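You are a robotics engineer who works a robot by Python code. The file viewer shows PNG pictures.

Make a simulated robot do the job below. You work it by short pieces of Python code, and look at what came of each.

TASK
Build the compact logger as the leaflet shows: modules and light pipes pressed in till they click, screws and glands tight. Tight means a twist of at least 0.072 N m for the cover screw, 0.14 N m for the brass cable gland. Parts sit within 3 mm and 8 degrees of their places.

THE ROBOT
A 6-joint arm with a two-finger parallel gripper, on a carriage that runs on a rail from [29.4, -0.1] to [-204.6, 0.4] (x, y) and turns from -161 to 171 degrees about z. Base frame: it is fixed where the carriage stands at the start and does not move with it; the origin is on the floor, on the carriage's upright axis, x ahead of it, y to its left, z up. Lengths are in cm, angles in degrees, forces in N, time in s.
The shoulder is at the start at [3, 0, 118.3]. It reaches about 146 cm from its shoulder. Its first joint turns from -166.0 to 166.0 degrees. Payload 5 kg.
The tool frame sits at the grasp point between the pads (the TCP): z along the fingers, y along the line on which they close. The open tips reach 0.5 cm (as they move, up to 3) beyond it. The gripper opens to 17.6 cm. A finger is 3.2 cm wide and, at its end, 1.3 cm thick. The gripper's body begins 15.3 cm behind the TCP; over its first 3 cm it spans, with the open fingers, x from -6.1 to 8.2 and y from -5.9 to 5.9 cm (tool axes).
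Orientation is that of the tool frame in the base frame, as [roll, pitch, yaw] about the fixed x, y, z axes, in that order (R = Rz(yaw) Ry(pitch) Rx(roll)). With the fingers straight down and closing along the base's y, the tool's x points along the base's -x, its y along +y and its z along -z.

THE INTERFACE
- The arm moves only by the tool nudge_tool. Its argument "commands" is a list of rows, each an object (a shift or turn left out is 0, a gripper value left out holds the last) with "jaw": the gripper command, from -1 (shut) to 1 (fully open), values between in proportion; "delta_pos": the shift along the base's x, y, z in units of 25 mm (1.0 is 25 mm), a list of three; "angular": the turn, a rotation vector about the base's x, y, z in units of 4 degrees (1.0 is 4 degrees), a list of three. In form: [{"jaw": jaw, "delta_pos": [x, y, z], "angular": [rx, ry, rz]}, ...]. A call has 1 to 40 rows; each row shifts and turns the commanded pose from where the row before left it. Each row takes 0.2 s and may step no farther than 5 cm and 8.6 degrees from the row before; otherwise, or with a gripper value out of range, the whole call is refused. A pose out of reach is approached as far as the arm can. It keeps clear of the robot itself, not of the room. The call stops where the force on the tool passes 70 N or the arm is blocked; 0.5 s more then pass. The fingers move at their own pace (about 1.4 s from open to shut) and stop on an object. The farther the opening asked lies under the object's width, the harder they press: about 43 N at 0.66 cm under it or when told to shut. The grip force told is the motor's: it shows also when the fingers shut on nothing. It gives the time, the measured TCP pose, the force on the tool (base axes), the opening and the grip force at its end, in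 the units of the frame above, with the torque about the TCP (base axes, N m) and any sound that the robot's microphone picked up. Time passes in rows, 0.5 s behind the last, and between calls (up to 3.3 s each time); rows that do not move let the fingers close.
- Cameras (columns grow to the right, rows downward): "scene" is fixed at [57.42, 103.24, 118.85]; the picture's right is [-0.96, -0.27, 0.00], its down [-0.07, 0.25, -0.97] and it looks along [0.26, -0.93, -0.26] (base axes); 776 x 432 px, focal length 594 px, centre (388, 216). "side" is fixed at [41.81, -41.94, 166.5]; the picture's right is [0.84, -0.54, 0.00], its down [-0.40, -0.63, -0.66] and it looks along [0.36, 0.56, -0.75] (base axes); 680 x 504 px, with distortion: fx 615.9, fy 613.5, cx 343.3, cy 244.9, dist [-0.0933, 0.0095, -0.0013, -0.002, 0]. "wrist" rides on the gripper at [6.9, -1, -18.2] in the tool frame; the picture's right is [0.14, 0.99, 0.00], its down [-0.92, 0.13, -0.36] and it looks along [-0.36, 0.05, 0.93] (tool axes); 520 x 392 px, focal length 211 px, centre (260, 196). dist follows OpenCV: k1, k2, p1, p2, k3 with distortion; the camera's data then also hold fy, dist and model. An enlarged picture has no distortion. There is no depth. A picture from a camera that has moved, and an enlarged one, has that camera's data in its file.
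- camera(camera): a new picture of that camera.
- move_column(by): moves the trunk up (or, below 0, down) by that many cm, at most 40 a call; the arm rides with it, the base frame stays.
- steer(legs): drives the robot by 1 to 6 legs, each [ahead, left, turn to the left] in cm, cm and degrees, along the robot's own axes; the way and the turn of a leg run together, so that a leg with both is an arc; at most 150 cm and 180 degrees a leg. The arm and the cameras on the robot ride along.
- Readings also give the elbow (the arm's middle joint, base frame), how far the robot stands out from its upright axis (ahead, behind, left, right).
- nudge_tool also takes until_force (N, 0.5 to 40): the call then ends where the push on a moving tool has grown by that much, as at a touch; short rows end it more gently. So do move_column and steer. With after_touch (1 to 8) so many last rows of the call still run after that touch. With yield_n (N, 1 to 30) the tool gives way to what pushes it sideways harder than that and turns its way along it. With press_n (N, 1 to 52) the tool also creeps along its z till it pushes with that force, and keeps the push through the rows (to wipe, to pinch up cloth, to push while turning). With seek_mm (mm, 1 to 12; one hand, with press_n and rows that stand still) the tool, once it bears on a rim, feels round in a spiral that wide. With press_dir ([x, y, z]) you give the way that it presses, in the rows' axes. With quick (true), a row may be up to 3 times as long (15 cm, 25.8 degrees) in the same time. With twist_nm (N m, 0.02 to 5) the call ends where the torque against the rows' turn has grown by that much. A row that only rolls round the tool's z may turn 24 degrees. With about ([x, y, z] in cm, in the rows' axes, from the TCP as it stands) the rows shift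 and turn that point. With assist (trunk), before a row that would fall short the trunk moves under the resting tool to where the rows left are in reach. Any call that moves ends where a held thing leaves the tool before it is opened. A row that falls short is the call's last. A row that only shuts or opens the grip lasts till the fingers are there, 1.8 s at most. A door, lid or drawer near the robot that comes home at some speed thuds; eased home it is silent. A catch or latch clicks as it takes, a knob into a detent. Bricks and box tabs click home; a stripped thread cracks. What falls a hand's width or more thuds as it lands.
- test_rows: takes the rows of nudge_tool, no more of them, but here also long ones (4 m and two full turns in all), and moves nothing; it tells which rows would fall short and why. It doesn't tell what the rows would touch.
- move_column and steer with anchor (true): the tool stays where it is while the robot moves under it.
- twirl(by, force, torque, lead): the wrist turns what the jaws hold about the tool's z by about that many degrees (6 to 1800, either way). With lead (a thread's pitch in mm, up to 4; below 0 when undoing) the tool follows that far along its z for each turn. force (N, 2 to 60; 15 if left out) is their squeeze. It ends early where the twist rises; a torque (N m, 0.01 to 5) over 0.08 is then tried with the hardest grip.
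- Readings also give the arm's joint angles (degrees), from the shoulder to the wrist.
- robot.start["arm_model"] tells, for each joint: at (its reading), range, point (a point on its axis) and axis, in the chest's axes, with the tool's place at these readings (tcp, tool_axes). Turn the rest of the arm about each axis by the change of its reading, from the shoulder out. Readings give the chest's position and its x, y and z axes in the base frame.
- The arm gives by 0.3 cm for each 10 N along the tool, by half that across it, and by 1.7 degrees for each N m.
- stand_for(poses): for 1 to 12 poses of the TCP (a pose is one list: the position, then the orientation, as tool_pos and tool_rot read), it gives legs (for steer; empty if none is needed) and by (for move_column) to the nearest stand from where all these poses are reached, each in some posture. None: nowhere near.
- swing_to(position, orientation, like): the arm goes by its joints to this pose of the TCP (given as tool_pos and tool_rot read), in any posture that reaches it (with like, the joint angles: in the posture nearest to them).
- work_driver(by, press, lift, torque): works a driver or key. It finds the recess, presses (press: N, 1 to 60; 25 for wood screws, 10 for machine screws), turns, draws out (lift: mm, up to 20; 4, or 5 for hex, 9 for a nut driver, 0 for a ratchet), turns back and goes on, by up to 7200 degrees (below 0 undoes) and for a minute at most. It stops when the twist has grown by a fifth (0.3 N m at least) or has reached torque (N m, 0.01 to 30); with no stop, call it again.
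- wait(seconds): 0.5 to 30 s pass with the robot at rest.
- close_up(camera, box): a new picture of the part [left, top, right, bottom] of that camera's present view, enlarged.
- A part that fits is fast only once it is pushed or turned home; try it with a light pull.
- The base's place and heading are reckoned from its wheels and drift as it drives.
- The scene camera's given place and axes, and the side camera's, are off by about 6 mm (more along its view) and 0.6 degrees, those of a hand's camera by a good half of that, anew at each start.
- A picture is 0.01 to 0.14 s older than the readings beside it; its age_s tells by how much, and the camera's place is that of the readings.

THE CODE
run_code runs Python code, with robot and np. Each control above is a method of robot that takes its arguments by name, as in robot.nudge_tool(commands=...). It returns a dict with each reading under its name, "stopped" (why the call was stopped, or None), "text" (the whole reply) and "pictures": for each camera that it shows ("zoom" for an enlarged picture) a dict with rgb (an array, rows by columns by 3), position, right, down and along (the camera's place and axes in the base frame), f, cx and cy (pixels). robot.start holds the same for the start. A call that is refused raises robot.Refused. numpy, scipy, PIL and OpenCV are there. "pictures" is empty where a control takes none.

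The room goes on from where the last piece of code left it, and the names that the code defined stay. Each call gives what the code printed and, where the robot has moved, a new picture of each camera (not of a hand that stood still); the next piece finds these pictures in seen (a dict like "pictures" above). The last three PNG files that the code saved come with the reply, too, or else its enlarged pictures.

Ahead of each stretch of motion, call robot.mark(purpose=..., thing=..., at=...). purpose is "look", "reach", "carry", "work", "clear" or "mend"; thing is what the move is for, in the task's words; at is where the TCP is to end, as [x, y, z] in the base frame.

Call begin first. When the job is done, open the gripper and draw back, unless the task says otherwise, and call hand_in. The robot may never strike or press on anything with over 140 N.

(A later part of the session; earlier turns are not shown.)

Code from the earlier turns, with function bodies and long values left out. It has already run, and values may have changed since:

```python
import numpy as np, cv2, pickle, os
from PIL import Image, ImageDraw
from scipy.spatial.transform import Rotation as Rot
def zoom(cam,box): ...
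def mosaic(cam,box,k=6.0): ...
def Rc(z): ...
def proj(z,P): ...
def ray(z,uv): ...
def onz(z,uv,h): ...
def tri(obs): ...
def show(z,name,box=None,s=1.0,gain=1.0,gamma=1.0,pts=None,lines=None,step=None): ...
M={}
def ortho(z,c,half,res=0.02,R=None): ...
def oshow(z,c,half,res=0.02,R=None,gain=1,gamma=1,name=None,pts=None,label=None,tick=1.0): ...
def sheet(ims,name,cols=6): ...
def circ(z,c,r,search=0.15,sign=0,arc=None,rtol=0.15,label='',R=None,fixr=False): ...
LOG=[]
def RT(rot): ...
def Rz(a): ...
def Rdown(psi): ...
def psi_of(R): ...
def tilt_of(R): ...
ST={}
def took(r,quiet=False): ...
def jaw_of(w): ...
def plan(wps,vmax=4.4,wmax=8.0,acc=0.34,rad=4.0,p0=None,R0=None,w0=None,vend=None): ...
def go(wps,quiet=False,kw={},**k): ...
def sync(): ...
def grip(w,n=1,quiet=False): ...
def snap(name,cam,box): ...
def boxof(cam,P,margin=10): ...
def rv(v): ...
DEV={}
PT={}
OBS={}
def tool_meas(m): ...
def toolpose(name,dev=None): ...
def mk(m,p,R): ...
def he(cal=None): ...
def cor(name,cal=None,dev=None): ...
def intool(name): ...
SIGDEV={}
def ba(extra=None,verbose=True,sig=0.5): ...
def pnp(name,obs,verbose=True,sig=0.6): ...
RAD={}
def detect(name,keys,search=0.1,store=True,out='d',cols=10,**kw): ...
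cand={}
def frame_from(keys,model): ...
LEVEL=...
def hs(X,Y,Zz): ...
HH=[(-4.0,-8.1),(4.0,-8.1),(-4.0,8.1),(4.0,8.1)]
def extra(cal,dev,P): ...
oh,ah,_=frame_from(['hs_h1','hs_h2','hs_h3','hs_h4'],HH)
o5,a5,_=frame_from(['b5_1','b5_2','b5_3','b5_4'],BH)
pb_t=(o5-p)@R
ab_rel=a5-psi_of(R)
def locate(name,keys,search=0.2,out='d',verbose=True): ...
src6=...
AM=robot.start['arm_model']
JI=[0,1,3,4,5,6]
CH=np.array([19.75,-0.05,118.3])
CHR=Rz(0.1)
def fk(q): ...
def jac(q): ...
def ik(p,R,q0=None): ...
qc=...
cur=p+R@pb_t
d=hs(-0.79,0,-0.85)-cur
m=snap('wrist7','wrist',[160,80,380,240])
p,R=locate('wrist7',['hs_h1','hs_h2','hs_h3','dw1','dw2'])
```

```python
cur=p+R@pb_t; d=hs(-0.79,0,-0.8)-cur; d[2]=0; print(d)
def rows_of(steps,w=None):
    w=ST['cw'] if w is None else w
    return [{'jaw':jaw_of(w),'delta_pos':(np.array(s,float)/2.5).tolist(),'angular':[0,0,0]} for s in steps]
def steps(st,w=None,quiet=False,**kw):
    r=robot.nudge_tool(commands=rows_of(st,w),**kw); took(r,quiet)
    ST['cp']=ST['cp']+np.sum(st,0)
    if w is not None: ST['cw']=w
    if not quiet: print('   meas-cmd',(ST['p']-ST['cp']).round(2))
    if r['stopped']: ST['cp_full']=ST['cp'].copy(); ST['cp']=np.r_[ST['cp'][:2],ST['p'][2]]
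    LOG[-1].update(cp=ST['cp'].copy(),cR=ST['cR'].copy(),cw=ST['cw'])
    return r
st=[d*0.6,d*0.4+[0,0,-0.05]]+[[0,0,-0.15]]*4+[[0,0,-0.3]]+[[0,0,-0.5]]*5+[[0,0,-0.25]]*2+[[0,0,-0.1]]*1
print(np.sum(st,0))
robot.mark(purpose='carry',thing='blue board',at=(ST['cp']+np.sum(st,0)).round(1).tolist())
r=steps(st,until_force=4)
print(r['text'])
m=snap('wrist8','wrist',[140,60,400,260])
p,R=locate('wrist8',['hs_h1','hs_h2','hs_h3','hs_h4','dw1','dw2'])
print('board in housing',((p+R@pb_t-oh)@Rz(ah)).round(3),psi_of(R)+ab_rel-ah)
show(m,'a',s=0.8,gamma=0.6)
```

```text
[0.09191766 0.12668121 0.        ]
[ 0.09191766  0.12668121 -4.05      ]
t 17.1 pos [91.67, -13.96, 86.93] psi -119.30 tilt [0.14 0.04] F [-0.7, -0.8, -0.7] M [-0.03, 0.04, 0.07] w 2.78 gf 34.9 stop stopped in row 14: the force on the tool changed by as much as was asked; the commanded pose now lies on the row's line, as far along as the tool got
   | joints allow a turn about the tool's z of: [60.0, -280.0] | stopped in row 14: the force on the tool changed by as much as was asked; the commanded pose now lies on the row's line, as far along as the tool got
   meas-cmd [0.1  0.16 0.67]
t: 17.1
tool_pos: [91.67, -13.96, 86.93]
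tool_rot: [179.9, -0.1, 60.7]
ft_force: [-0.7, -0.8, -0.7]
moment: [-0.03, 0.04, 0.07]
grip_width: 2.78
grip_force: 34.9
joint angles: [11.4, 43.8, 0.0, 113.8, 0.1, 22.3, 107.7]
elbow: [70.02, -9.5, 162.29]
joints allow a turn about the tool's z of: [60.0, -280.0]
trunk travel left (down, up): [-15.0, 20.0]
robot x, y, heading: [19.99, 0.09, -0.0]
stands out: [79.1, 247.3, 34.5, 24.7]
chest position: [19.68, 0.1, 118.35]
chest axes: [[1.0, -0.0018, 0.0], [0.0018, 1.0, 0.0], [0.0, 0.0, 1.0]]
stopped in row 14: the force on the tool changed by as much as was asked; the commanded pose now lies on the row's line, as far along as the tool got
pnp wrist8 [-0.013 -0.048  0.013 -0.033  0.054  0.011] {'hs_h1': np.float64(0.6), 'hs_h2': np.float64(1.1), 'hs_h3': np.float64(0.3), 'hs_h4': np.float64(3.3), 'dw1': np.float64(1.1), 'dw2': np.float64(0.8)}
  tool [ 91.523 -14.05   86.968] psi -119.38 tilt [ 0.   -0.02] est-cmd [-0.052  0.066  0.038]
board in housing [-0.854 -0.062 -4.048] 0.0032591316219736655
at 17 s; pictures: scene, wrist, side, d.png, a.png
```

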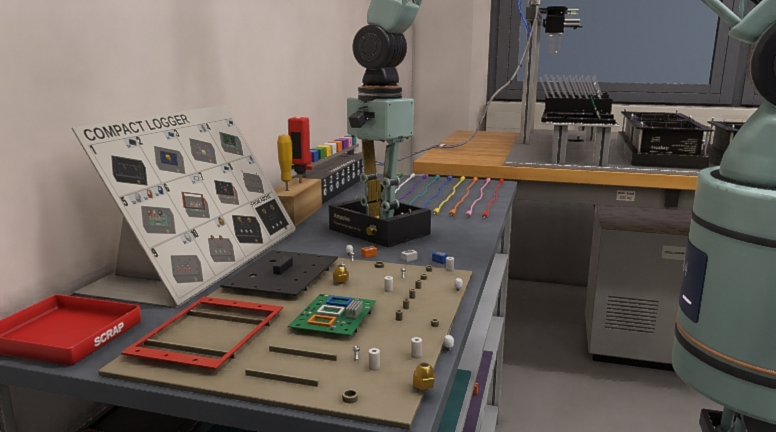

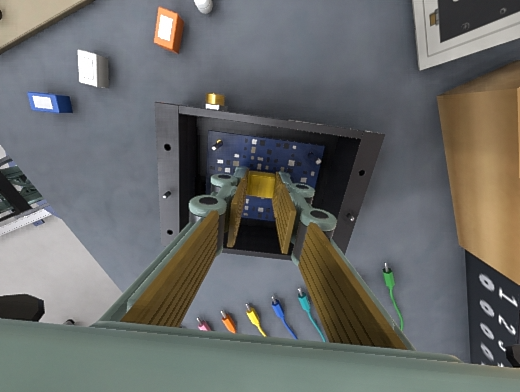

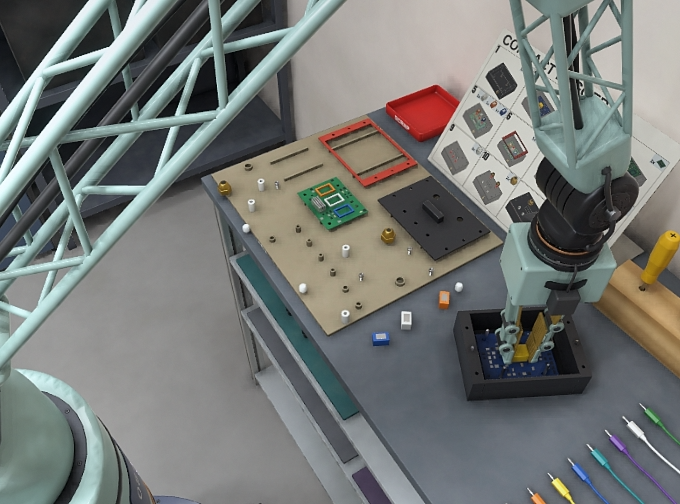

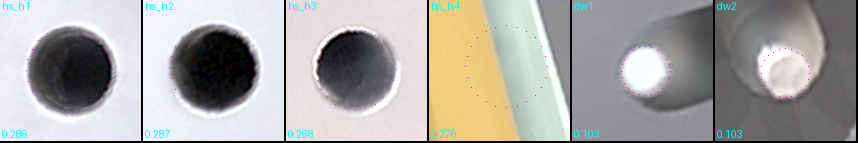

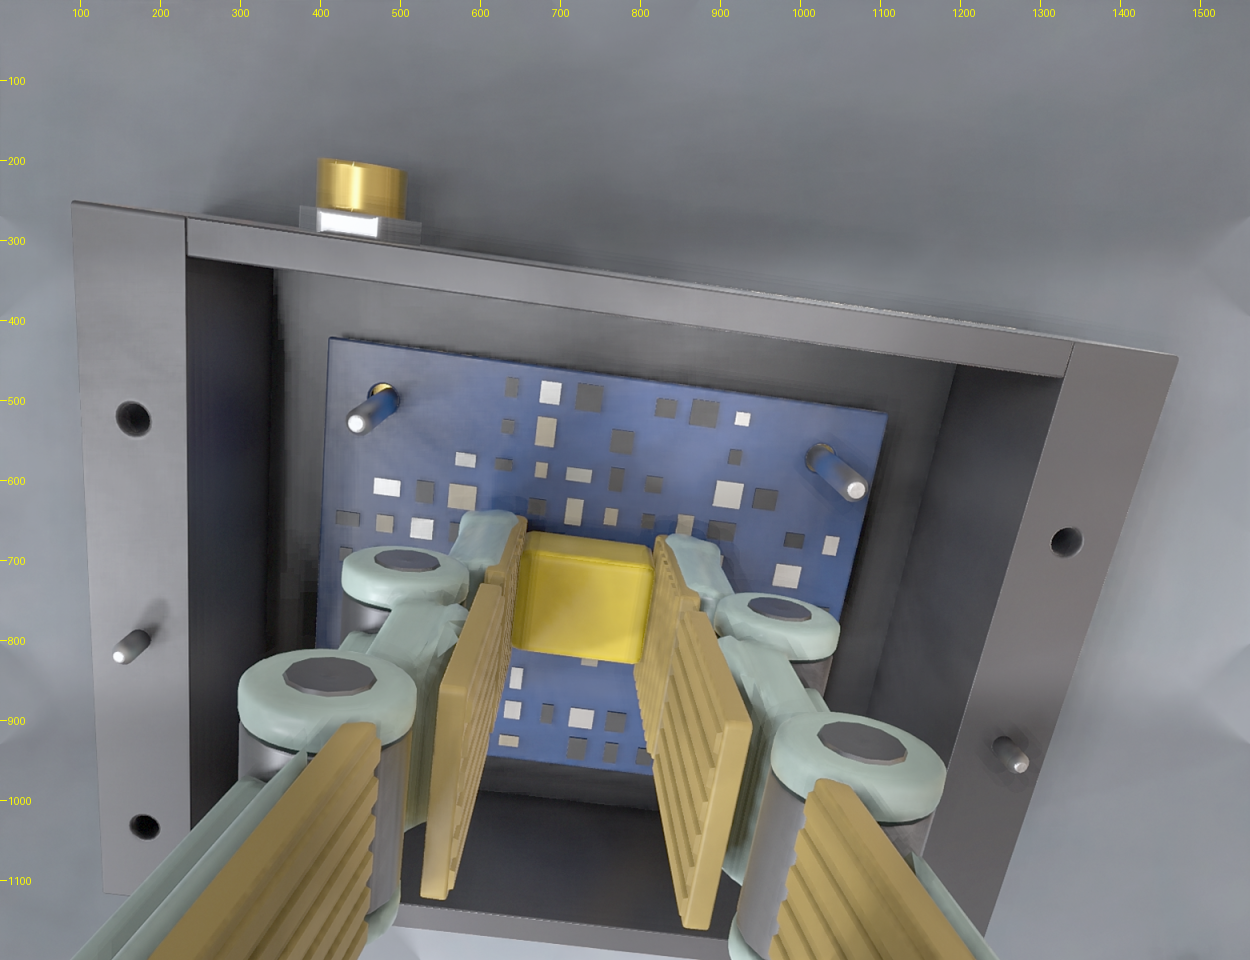

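```python
r=steps([[0.02,-0.02,-0.1]]*2+[[0,0,-0.1]]*6,until_force=6)
m=snap('wrist9','wrist',[140,60,400,260])
p,R=locate('wrist9',['hs_h1','hs_h2','hs_h3','dw1','dw2'])
print('board in housing',((p+R@pb_t-oh)@Rz(ah)).round(3),psi_of(R)+ab_rel-ah)
snap('side9','side',[450,290,600,405]); show(M['side9'],'b',s=1.2,gamma=0.6)
```

```text
t 19.0 pos [91.66, -14.02, 86.61] psi -119.60 tilt [0.1  0.17] F [-0.2, -0.3, 1.1] M [-0.05, 0.0, 0.0] w 2.78 gf 35.3 stop stopped in row 7: the force on the tool changed by as much as was asked; the commanded pose now lies on the row's line, as far along as the tool got
   | joints allow a turn about the tool's z of: [60.0, -280.0] | stopped in row 7: the force on the tool changed by as much as was asked; the commanded pose now lies on the row's line, as far along as the tool got
   meas-cmd [0.05 0.14 0.48]
pnp wrist9 [-0.034 -0.103 -0.009  0.022  0.068  0.106] {'hs_h1': np.float64(0.4), 'hs_h2': np.float64(1.0), 'hs_h3': np.float64(0.2), 'dw1': np.float64(1.1), 'dw2': np.float64(0.6)}
  tool [ 91.55  -14.092  86.614] psi -119.50 tilt [-0.02  0.14] est-cmd [-0.065  0.064  0.004]
board in housing [-0.838 -0.023 -4.401] -0.11980523334382553
at 19 s; pictures: scene, wrist, side, d.png, b.png
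```

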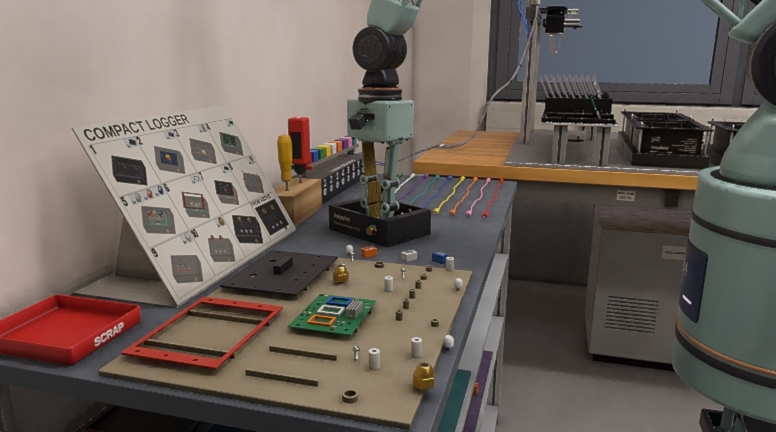

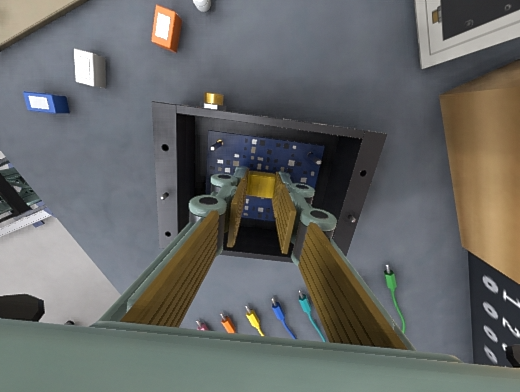

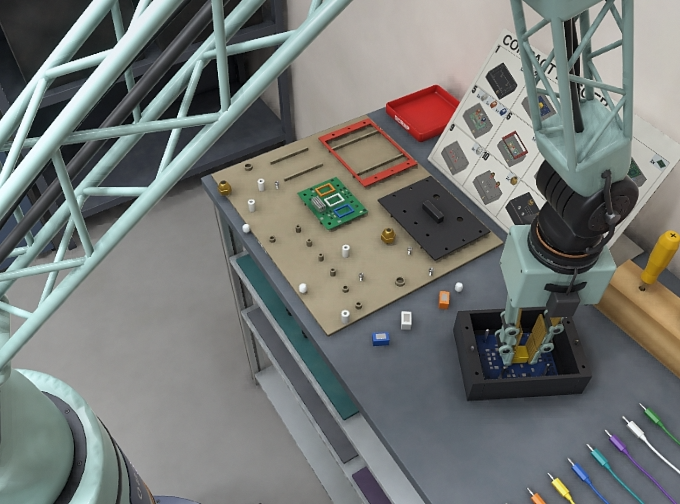

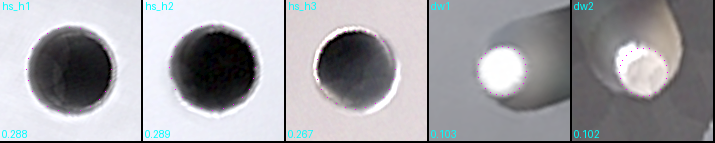

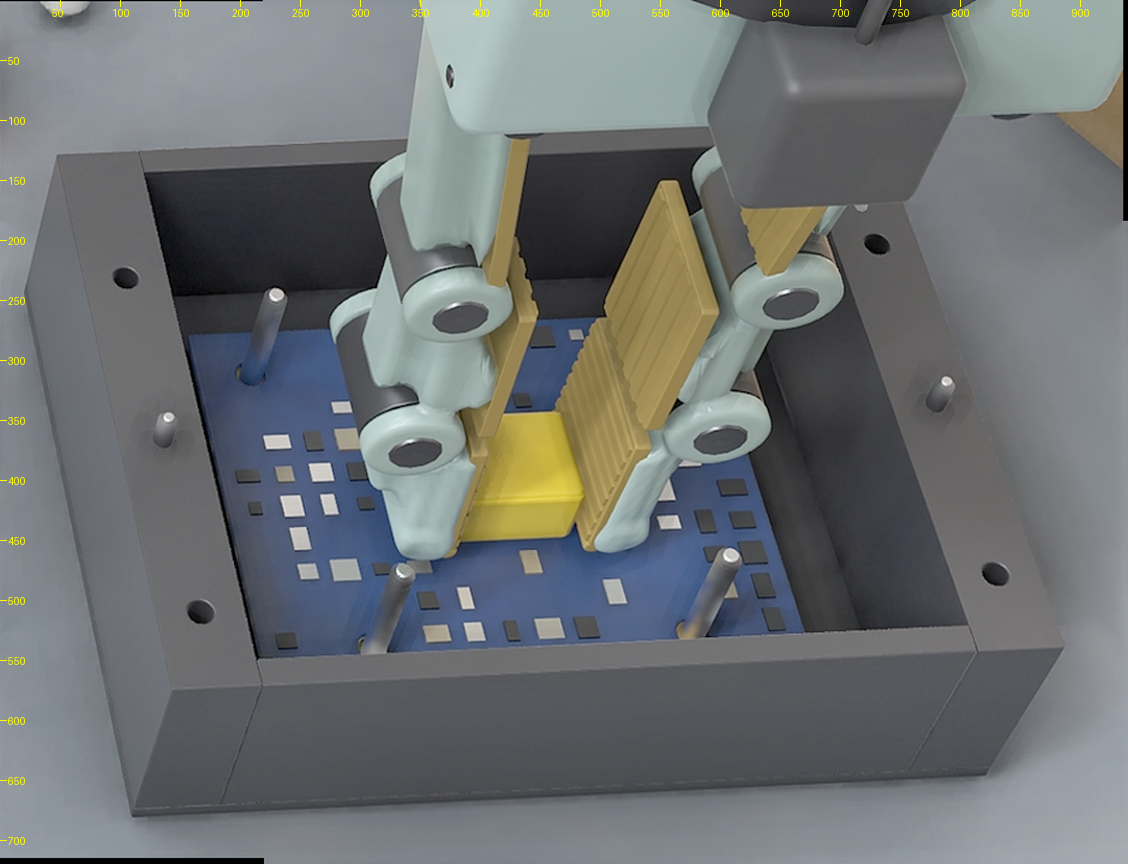

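```python
p,R=toolpose('wrist9'); Rk=np.stack([R[:,1],-R[:,2],-R[:,0]],1)
ims=[oshow(cor('side9'),p+R@[x,0,0],(5,3.5),0.0125,R=Rk,gamma=0.7,label='x=%g'%x,tick=0.5) for x in (-0.75,-1.6)]
sheet(ims,'a',2)
def vview(v,P,half=(1.2,1.6),res=0.008,**k):
    z=cor(v); d=P-z['position']; d[2]=0; d/=np.linalg.norm(d)
    Rv=np.stack([np.cross(d,[0,0,1]),[0,0,1],-d],1)
    return oshow(z,P,half,res,R=Rv,tick=0.5,gamma=0.8,**k)
zs,zc=cor('side0'),cor('scene0')
for k,(a,b) in {'sc1':((506,507),(1601,1453)),'sc2':((1303,902),(1518,952)),'sc3':((1435,1028),(1575,886)),'sc4':((1013,1058),(1882,984)),'lp1':((322,763),(2153,1391)),'lp2':((663,1125),(2215,1046)),'lp3':((1605,1120),(1559,845))}.items():
    P,e=tri([(zs,a),(zc,b)]); PT[k]=P; print(k,P.round(2),np.round(e,2))
ims=[vview('scene0',PT[k]-[0,0,1.2],label=k,half=(1.3,1.9)) for k in ('sp1top','sc1','lp1','lp2')]+[vview('scene0',PT['gland2top']-[0,0,1.5],label='gl',half=(1.5,1.9))]
sheet(ims,'b',5)
for k in ('sp1top','sp2top','sp3top','sp4top','gland1top','gland2top'): print(k,PT[k].round(3))
```

```text
sc1 [78.34 40.7  84.49] [0.05 0.05]
sc2 [90.22 12.92 84.5 ] [0.04 0.04]
sc3 [90.56  6.99 84.52] [0.04 0.04]
sc4 [79.65 12.51 84.51] [0.01 0.01]
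lp1 [68.21 33.89 84.03] [0.01 0.01]
lp2 [69.86 15.48 84.86] [0. 0.]
lp3 [92.83  2.02 84.06] [0.02 0.02]
sp1top [75.651 42.183 85.158]
sp2top [71.454 37.986 85.158]
sp3top [80.453 18.692 85.156]
sp4top [72.749  6.692 85.155]
gland1top [68.952 44.988 85.874]
gland2top [88.852 17.596 85.874]
at 19 s; pictures: a.png, b.png
```

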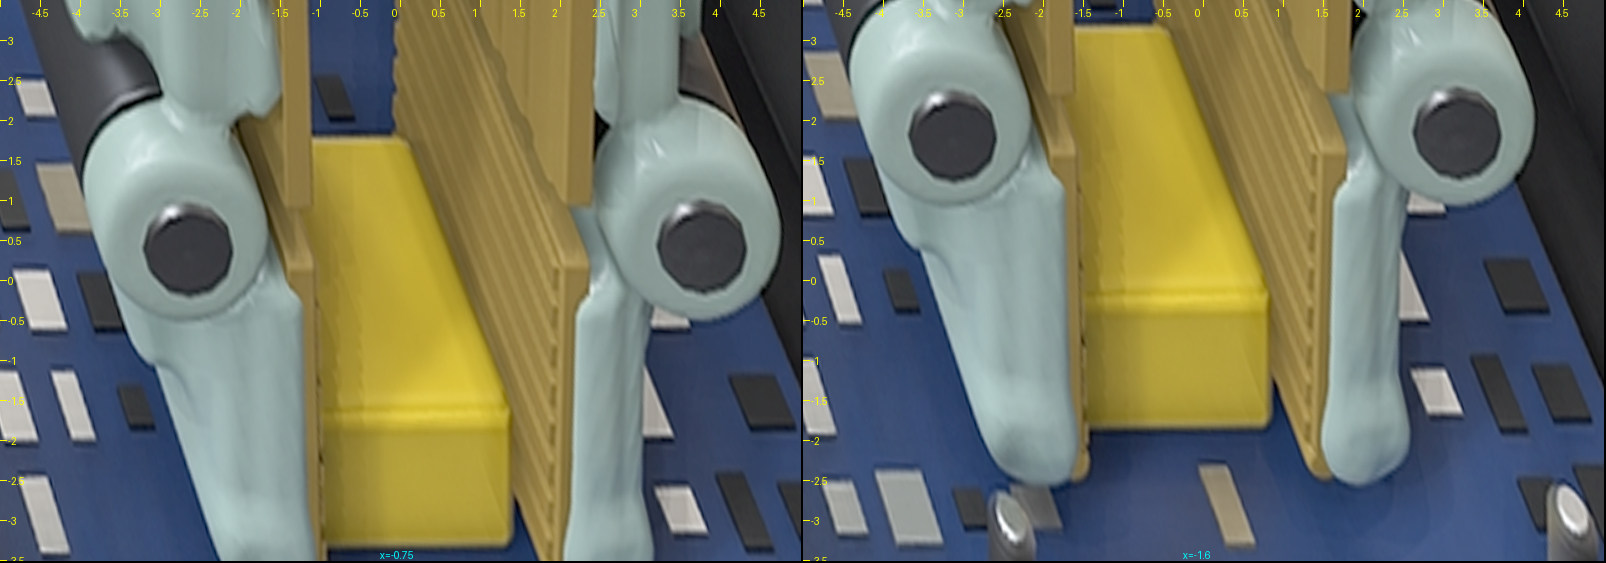

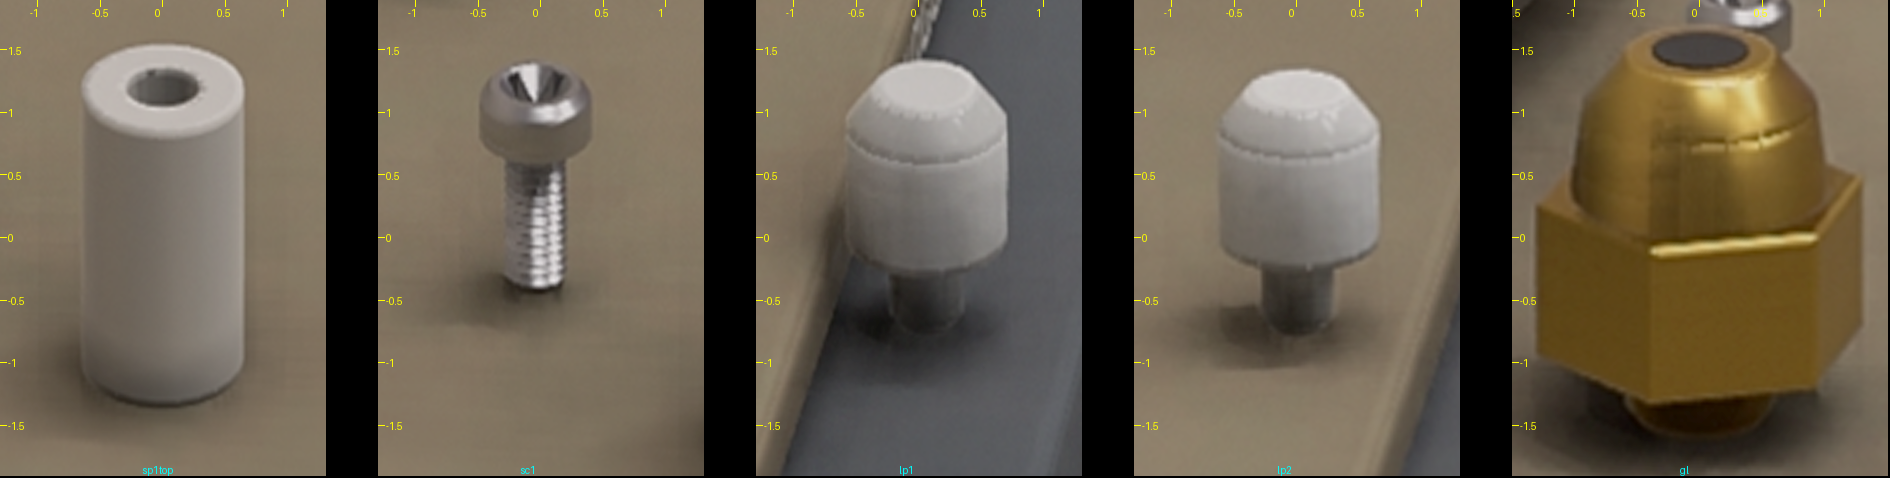

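```python
robot.mark(purpose='clear',thing='blue board',at=[91.6,-14.1,94.5])
grip(3.6)
TIP=2.78
def above(P,psi,depth,xo=0.0,dz=0):
    """TCP so that the tips are depth below P, with P at tool x = xo"""
    R=Rdown(psi); return np.array(P)-R[:,0]*xo+[0,0,TIP-depth+dz]
g=above(PT['sp4top'],-119.06,1.0,0.65)
robot.mark(purpose='reach',thing='spacer',at=g.round(1).tolist())
c=ST['cp']
go([(c+[0,0,8.0],None,3.6),(g+[0,0,6.5],-119.06,2.5),(g+[0,0,1.5],None,2.5)],rad=[2.5,3.5])
m=snap('wrist10','wrist',[60,0,460,260])
snap('scene10','scene',boxof('scene',[g+[0,0,4],g-[0,0,6]],25)); snap('side10','side',boxof('side',[g+[0,0,4],g-[0,0,6]],25))
show(m,'a',s=0.6,gamma=0.8)
sheet([show(M['scene10'],None,s=1.2,gamma=0.8),show(M['side10'],None,s=1.2,gamma=0.8)],'b',2)
```

```text
t 19.8 pos [91.67, -14.06, 86.61] psi -119.50 tilt [0.1  0.17] F [0.5, 0.1, 1.0] M [0.04, -0.02, 0.0] w 3.59 gf 0.1 stop None
   | mean force: [0.09, -0.02, 0.16] | joints allow a turn about the tool's z of: [60.0, -280.0]
t 22.7 pos [72.32, 6.03, 88.57] psi -119.30 tilt [-0.41 -0.11] F [-0.1, 0.8, 0.3] M [0.0, -0.03, -0.02] w 2.47 gf 0.0 stop None
   | joints allow a turn about the tool's z of: [50.0, -300.0]
   rows 12 meas-cmd [-0.11 -0.09  0.13]
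at 23 s; pictures: scene, wrist, side, a.png, b.png
```

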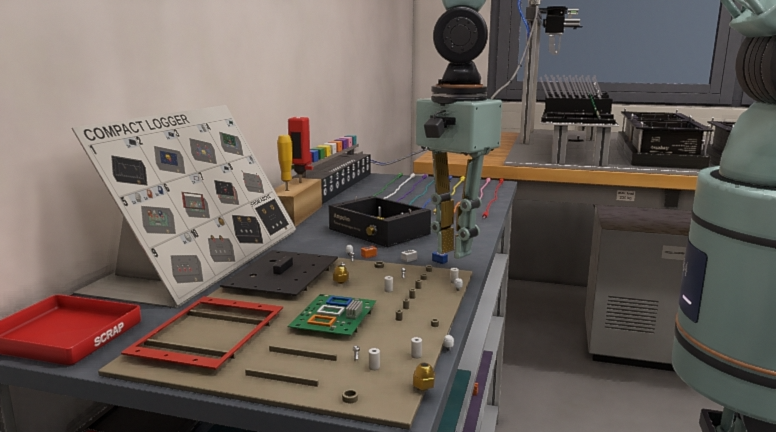

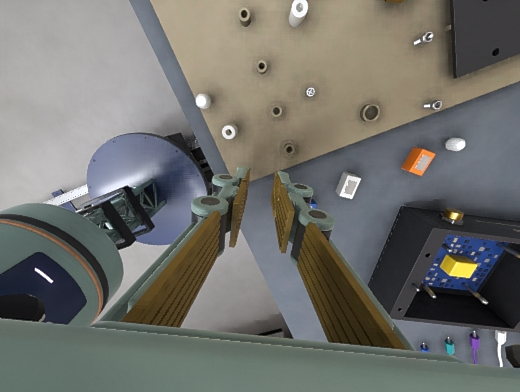

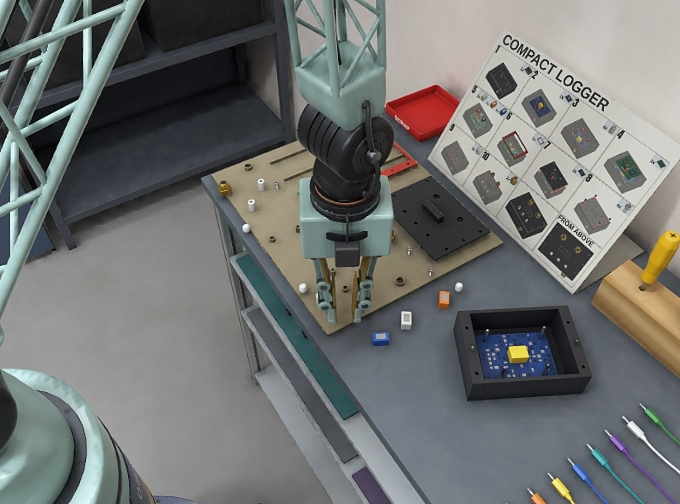

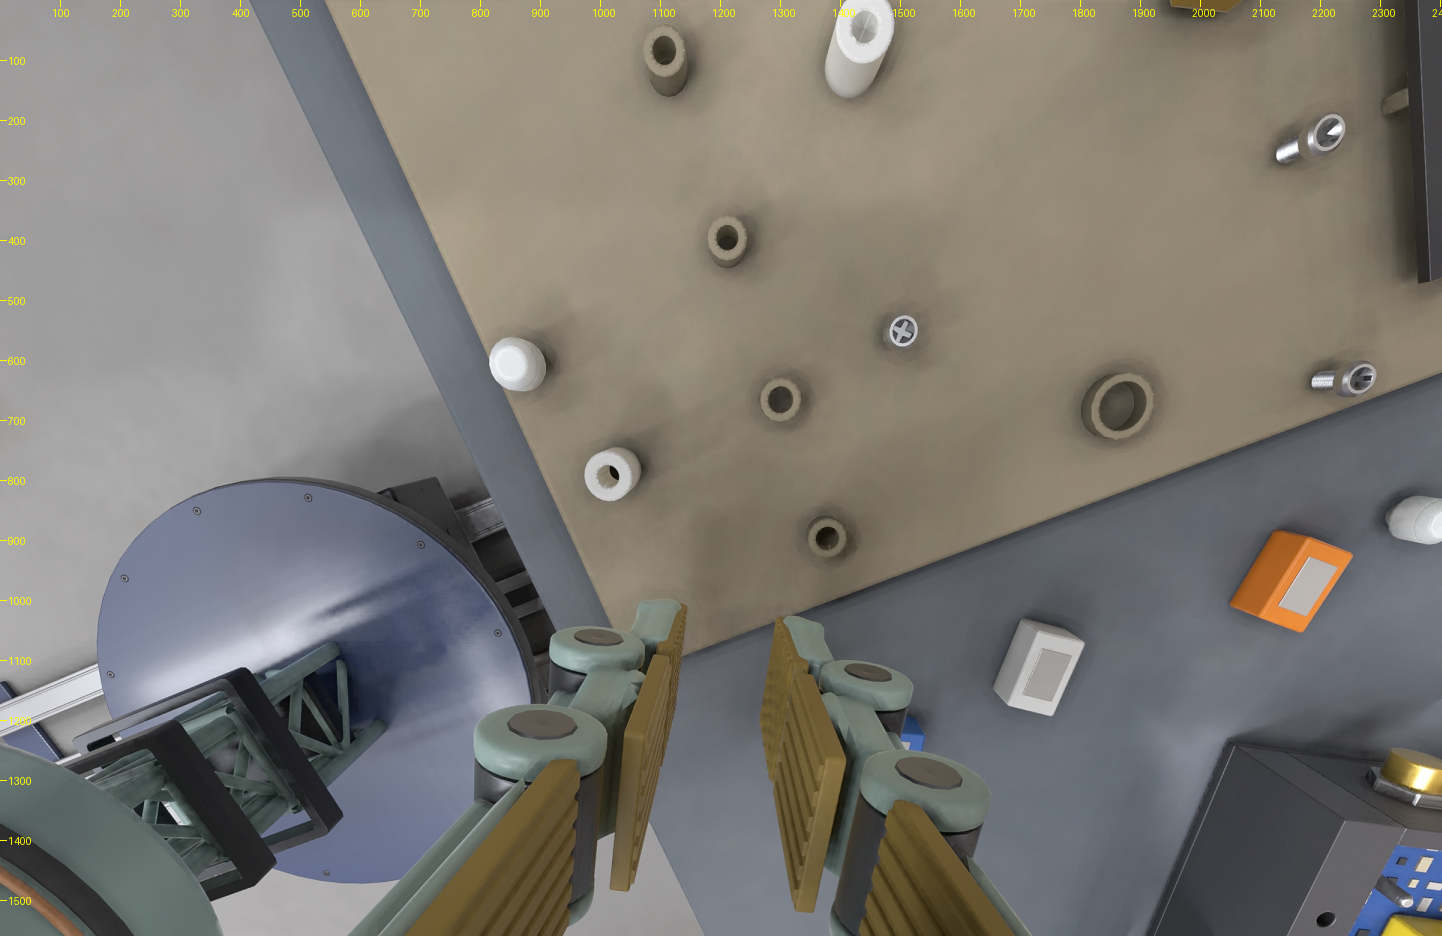

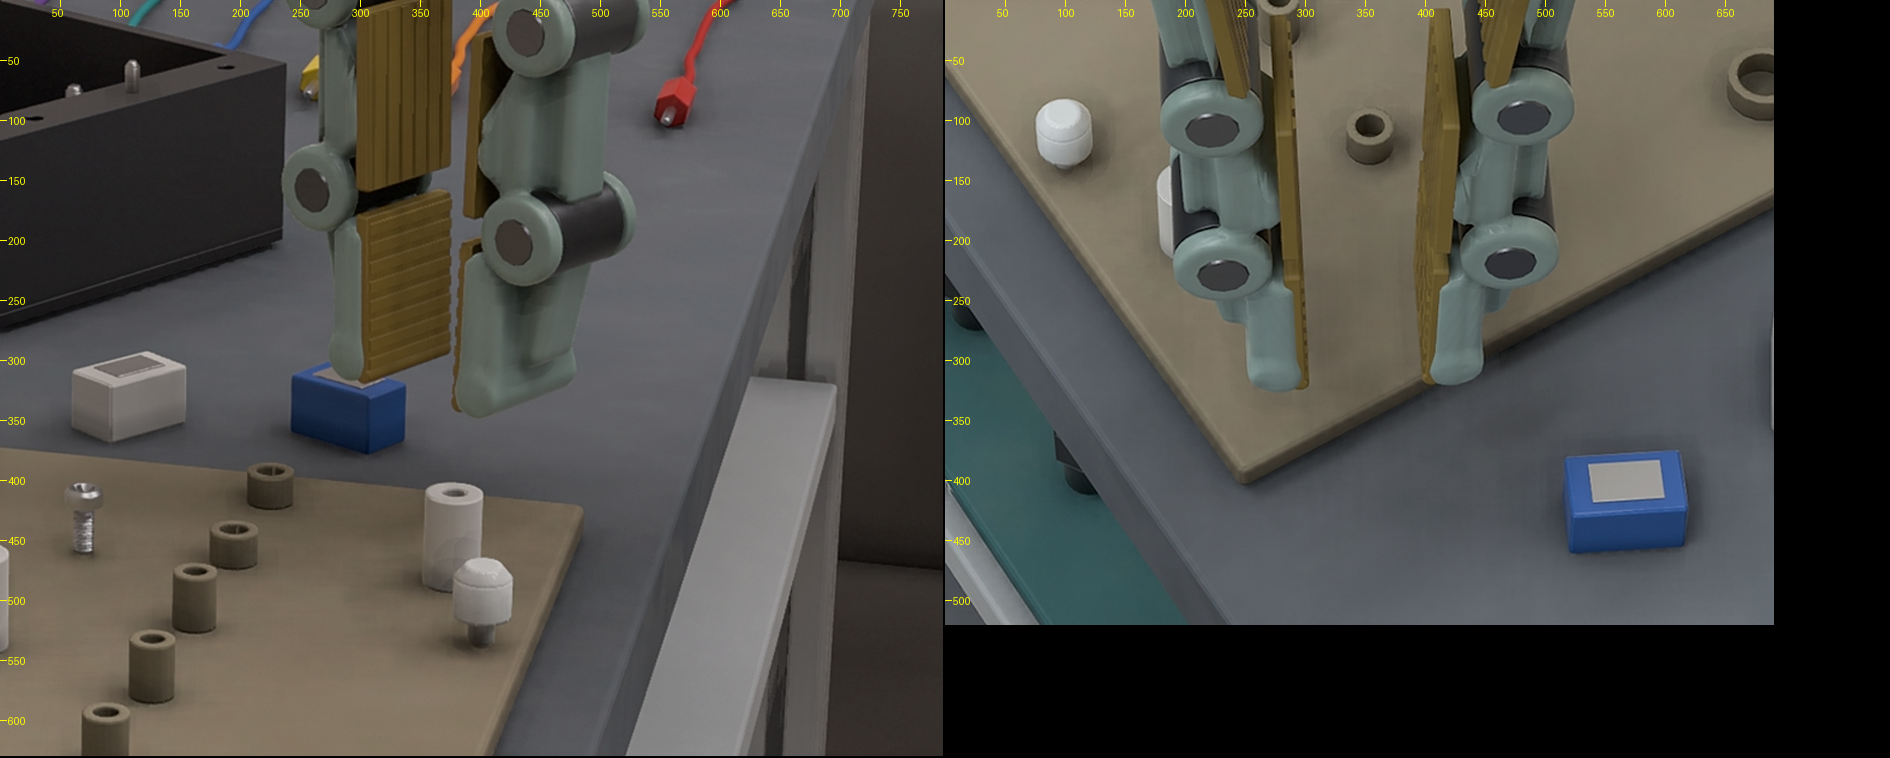

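```python
s=snap('side10f','side',[195,105,610,420]); c=snap('scene10f','scene',[90,180,490,430])
zw,zc=cor('wrist10'),cor('scene10')
P,e=tri([(zw,(1018,791)),(zc,(378,410))]); print(P,e)
oshow(cor('side10f'),[87,22,84.5],(21,30),0.055,gamma=0.7,name='a',tick=2,pts=[PT[k] for k in PT if k[:2] in ('sp','sc','lp','gl')])
show(c,'b',s=0.6,gamma=0.8,pts=[proj(cor('scene10f'),PT[k]) for k in PT if k[:2] in ('sp','sc','lp','gl','gr','hs','gk')])
```

```text
[71.17435871 11.994759   85.15211238] [0.05619975810569288, 0.05619975810568915]
at 23 s; pictures: a.png, b.png
```

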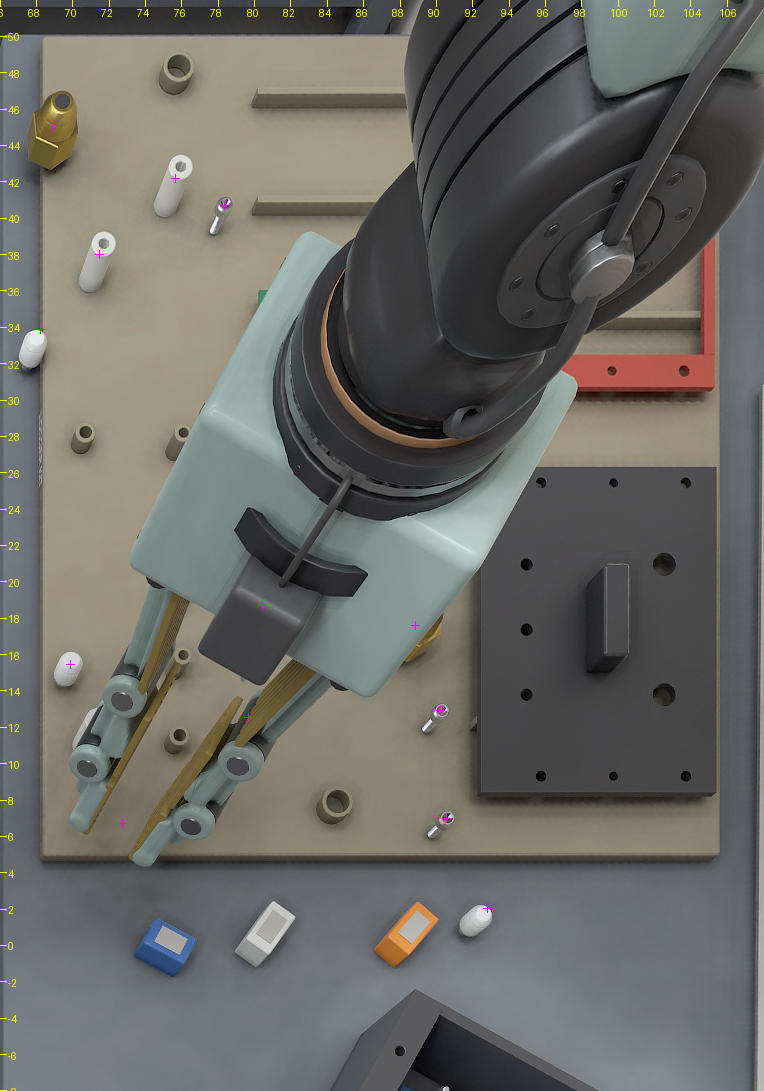

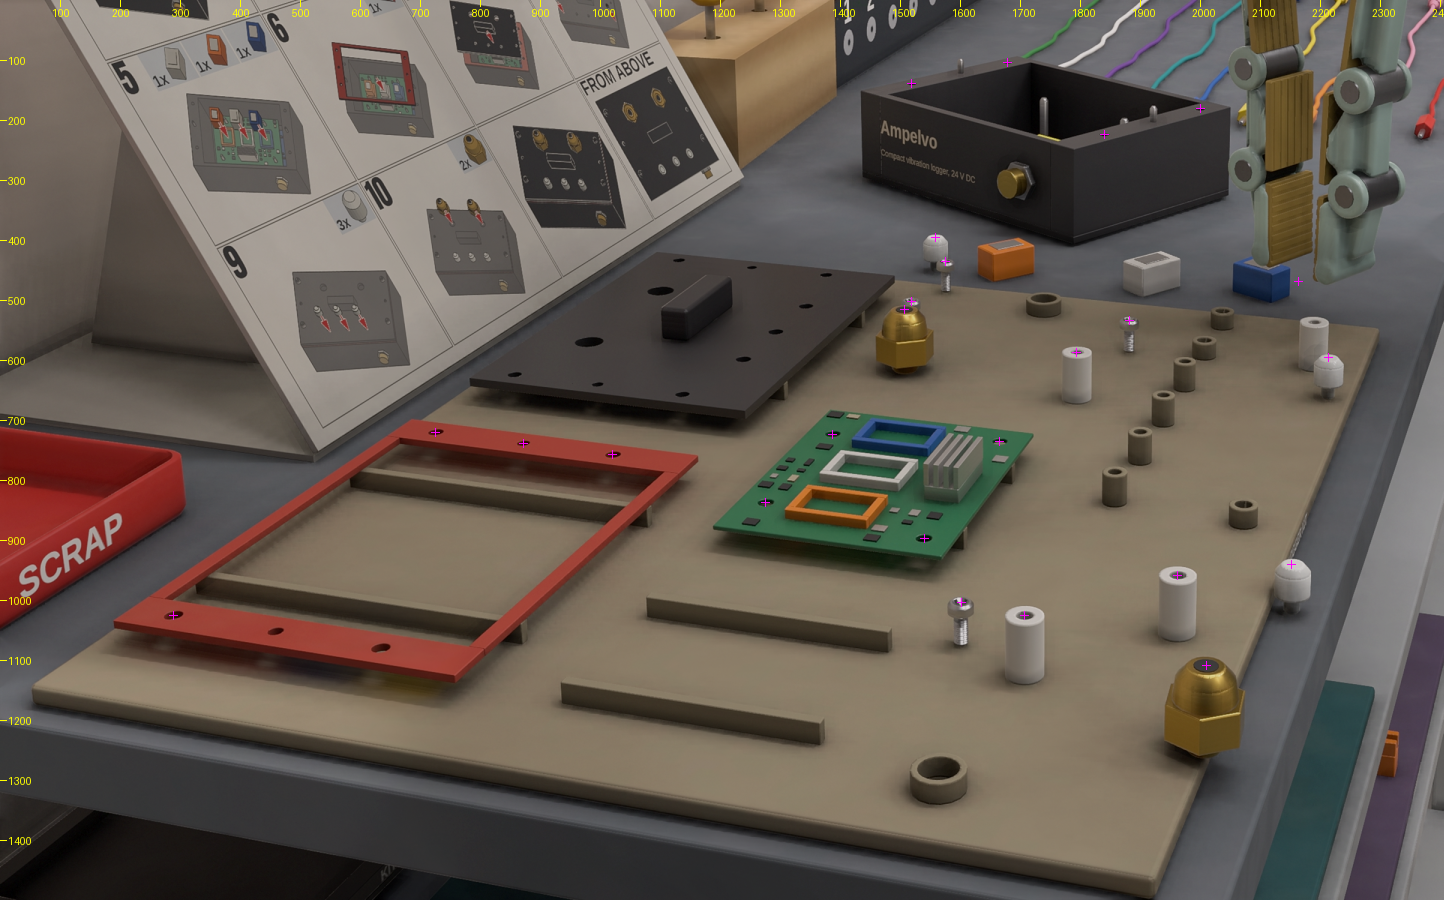

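```python
zs,zc=cor('side0'),cor('scene0')
sl={'slp1':((997,1234),(2037,973),0.33),'slp2':((919,1136),(2006,1023),0.33),'slp3':((478,836),(2073,1296),0.33),
'sls1':((843,1031),(1974,1053),0.28),'sls2':((770,939),(1939,1108),0.28),'sls3':((701,852),(1901,1169),0.28),'sls4':((634,768),(1858,1235),0.28),
'slg1':((1246,1092),(1740,948),0.68),'slg2':((333,402),(1565,1730),0.68)}
for k,(a,b,r_) in sl.items():
    P,e=tri([(zs,a),(zc,b)]); PT[k]=P; RAD[k]=r_; print(k,P.round(2),np.round(e,2))
PT['sp4b']=np.array([71.17,11.99,85.155]); RAD['sp4b']=0.29
ims=[]
for v in ('side0','scene0','wrist1','wrist0'):
    q=detect(v,list(sl),search=0.2,out=None)[1]; ims+=q+[Image.new('RGB',(141,141))]*(9-len(q))
ims+=detect('wrist10',['slp1','slp2','sls1','sls2','slg1','sp4b','cov_h3','hs_h1','hs_h2'],search=0.2,out=None)[1]
ims+=detect('scene10',['sp4b'],search=0.2,out=None)[1]
sheet(ims,'a',9)
```

```text
slp1 [76.2   8.07 83.65] [0.03 0.03]
slp2 [76.21 12.14 83.61] [0.03 0.03]
slp3 [70.97 28.94 83.66] [0.04 0.04]
sls1 [76.19 16.15 84.21] [0.01 0.01]
sls2 [76.17 20.24 84.26] [0.01 0.01]
sls3 [76.17 24.31 84.25] [0. 0.]
sls4 [76.18 28.4  84.27] [0.01 0.01]
slg1 [84.98  8.48 83.66] [0.01 0.01]
slg2 [76.17 49.29 83.64] [0.02 0.02]
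at 23 s; pictures: a.png
```

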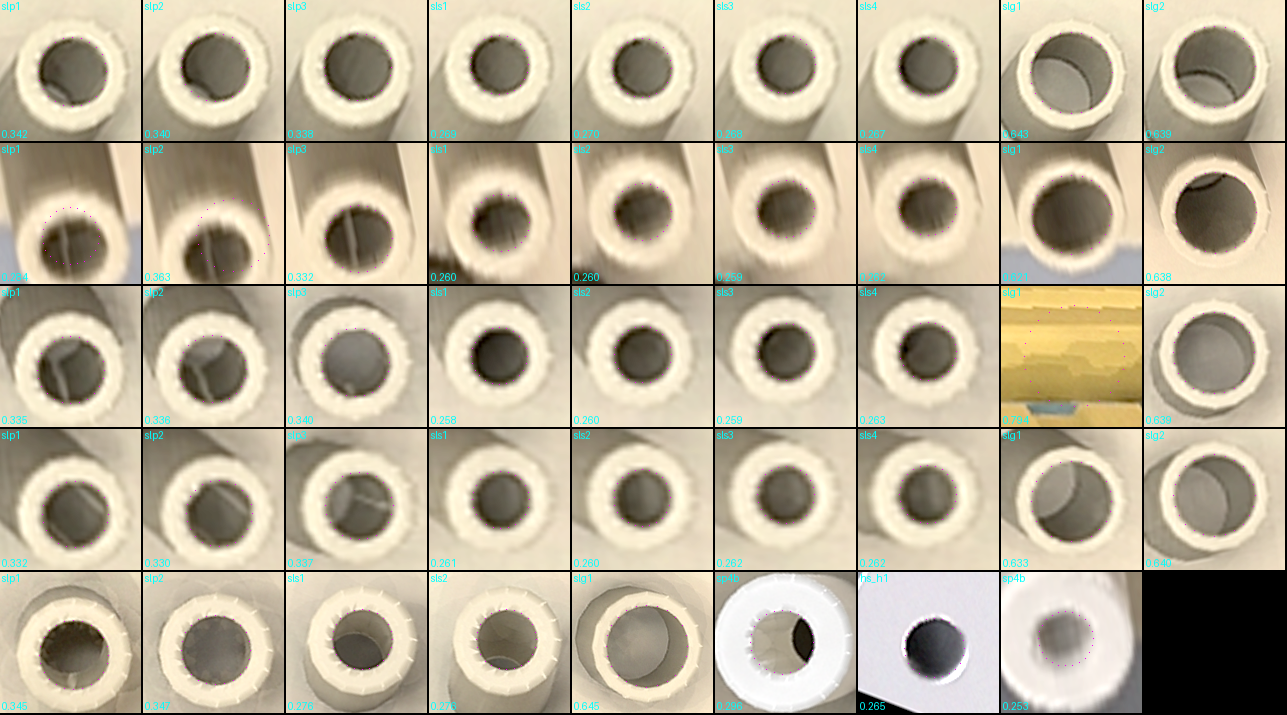

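```python
for k in (('scene0','slp1'),('scene0','slp2'),('wrist1','slg1'),('scene10','sp4b')): OBS.pop(k,None)
for k in sl: RAD[k]={'slp':0.34,'sls':0.268,'slg':0.64}[k[:3]]
LEVEL[4].append('sp4b'); LEVEL+= [['slp1','slp2','slp3','slg1','slg2'],['sls1','sls2','sls3','sls4']]
for v in ('wrist6','wrist7','wrist9'):
    for k,uv in cand[v].items(): OBS[(v,k)]=uv
for v in [v for v in M if M[v]['cam']=='wrist' and v!='wrist0']: SIGDEV[v]=np.array([.06,.06,.06,.08,.08,.08])
ba(extra)
oh,ah,_=frame_from(['hs_h1','hs_h2','hs_h3','hs_h4'],HH); print('housing',oh,ah)
print(PT['sp4b'],PT['sp3top'])
p,R=toolpose('wrist10'); print(p,psi_of(R),tilt_of(R),p-ST['cp'])
Rp=np.stack([R[:,0],-R[:,2],R[:,1]],1); Rk=np.stack([R[:,1],-R[:,2],-R[:,0]],1)
ims=[oshow(cor('scene10'),p+R@[0,1.3,0],(2.3,3.5),0.0125,R=Rp,gamma=0.7,tick=0.5),oshow(cor('scene10'),p+R@[1.6,0,0],(4,3.5),0.0125,R=Rk,gamma=0.7,tick=0.5),oshow(cor('side10'),p+R@[-1.5,0,0],(4,3.5),0.0125,R=Rk,gamma=0.7,tick=0.5)]
sheet(ims,'a',3)
```

```text
side [-0.053 -0.145 -0.218 -0.037 -0.142 -0.216] sd [0.12 0.2  0.21 0.03 0.07 0.07]
scene [ 0.459 -0.245 -0.027 -0.194  0.15  -0.182] sd [0.14 0.27 0.09 0.02 0.09 0.04]
he [-0.054  0.055  0.135  0.309 -0.394  0.182] sd [0.06 0.04 0.28 0.04 0.05 0.09]
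scene0 41 med 0.19 [('slp3', 2.0)] 
scene5 3 med 0.34 [] 
side0 43 med 0.13 [] 
side5 3 med 0.09 [] 
wrist0 37 med 0.16 [] [-0.057 -0.109 -0.024  0.023 -0.043 -0.078]
wrist1 38 med 0.11 [] [ 0.012  0.036  0.023 -0.004  0.016 -0.068]
wrist10 7 med 0.10 [] [-0.024  0.034 -0.025  0.005 -0.016  0.026]
wrist2 22 med 0.12 [] [ 0.004  0.014  0.051 -0.044  0.034 -0.041]
wrist3 15 med 0.12 [] [-0.013 -0.032 -0.051  0.041 -0.05  -0.026]
wrist5 7 med 0.28 [] [ 0.025  0.02   0.032  0.014 -0.009  0.041]
wrist6 4 med 0.26 [] [-0.006  0.013 -0.001  0.018  0.002  0.011]
wrist7 5 med 0.28 [] [ 0.021  0.017  0.002 -0.011 -0.003 -0.007]
wrist9 5 med 0.43 [] [-0.013 -0.083  0.     0.011  0.044  0.077]
housing [ 91.2964218  -14.63594203  87.77504733] -119.08153465897615
[71.1196734  12.00030954 85.17645631] [80.47639891 18.69924326 85.17567472]
[72.14579893  6.03771248 88.52074764] -119.24795336353148 [-0.38282744 -0.13579787] [-0.28726843 -0.08604404  0.08541057]
at 23 s; pictures: a.png
```

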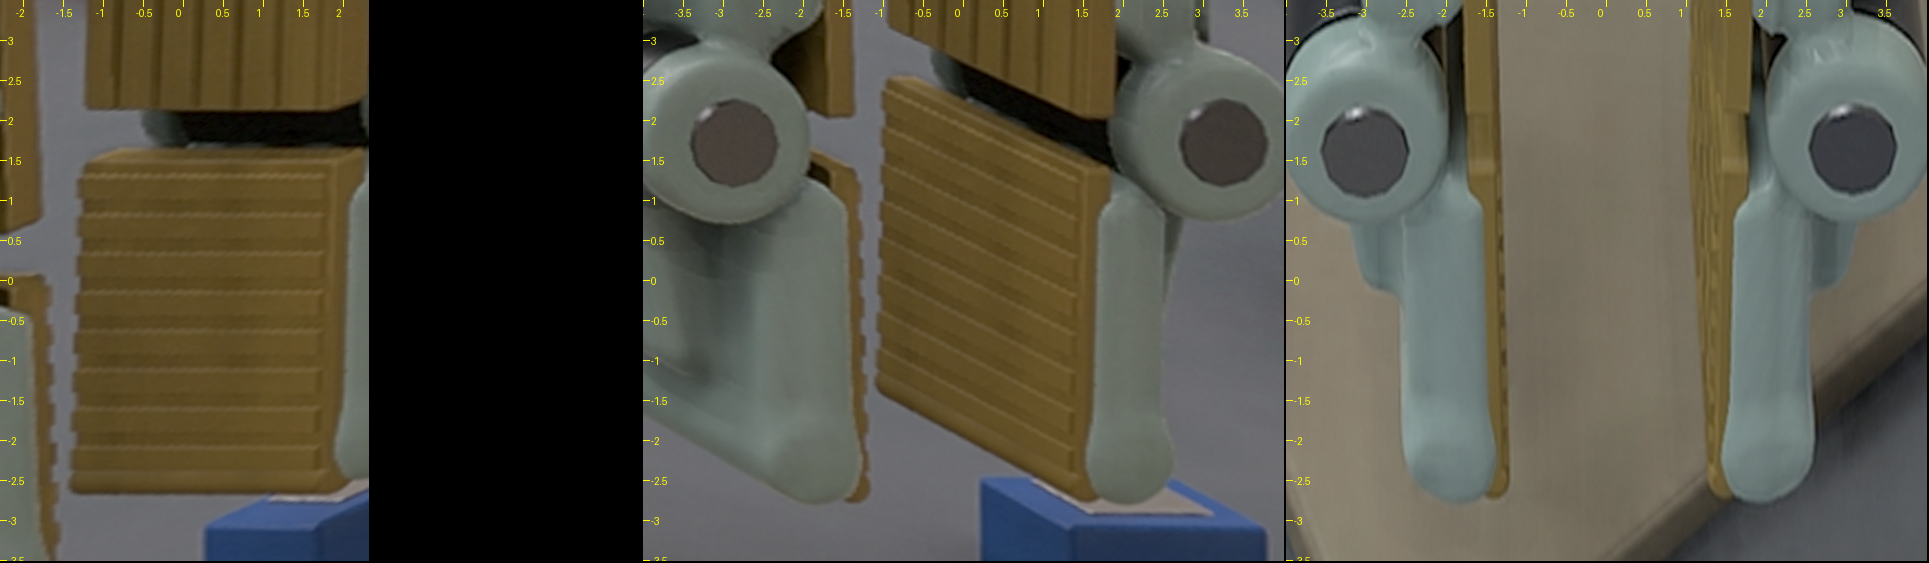

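```python
TIP=2.7; BIAS=np.array([-0.06,0.02,0.0])
g=above(PT['sp4b'],-119.08,1.0,0.7)-BIAS
robot.mark(purpose='reach',thing='spacer',at=g.round(1).tolist())
go([(g+[0.3,-1.5,2.2],-119.08,2.5),(g+[0,0,1.4],None,None)],vmax=2.5,rad=1.5)
m=snap('wrist11','wrist',[150,20,400,230])
p,R=locate('wrist11',['slp1','slp2','sls1','sls2','sls3','slg1'])
def find(name,P,r,search=0.3,sign=1,**k):
    c,rr,im=circ(cor(name),P,r,search,sign,**k); p,R=toolpose(name)
    return c,(c-p)@R,im
c,t,im=find('wrist11',PT['sp4b'],0.29); print(c,t); show(m,'a',s=0.8,gamma=0.8,pts=[proj(cor('wrist11'),c)])
```

```text
t 24.1 pos [70.85, 11.26, 88.42] psi -119.30 tilt [-0.32 -0.16] F [-0.1, 0.0, 0.0] M [-0.03, -0.03, -0.03] w 2.47 gf 0.1 stop None
   | joints allow a turn about the tool's z of: [50.0, -310.0]
   rows 5 meas-cmd [ 0.01 -0.11  0.14]
pnp wrist11 [-0.014 -0.066  0.057 -0.05  -0.083  0.015] {'slp1': np.float64(0.2), 'slp2': np.float64(0.3), 'sls1': np.float64(0.2), 'sls2': np.float64(0.3), 'slg1': np.float64(0.5)}
  tool [70.72  11.23  88.454] psi -119.27 tilt [-0.19 -0.23] est-cmd [-0.119 -0.138  0.177]
[71.10563007 12.00462941 85.17645631] [ 0.88120471 -0.03905251  3.27264383]
at 24 s; pictures: scene, wrist, side, d.png, a.png
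```

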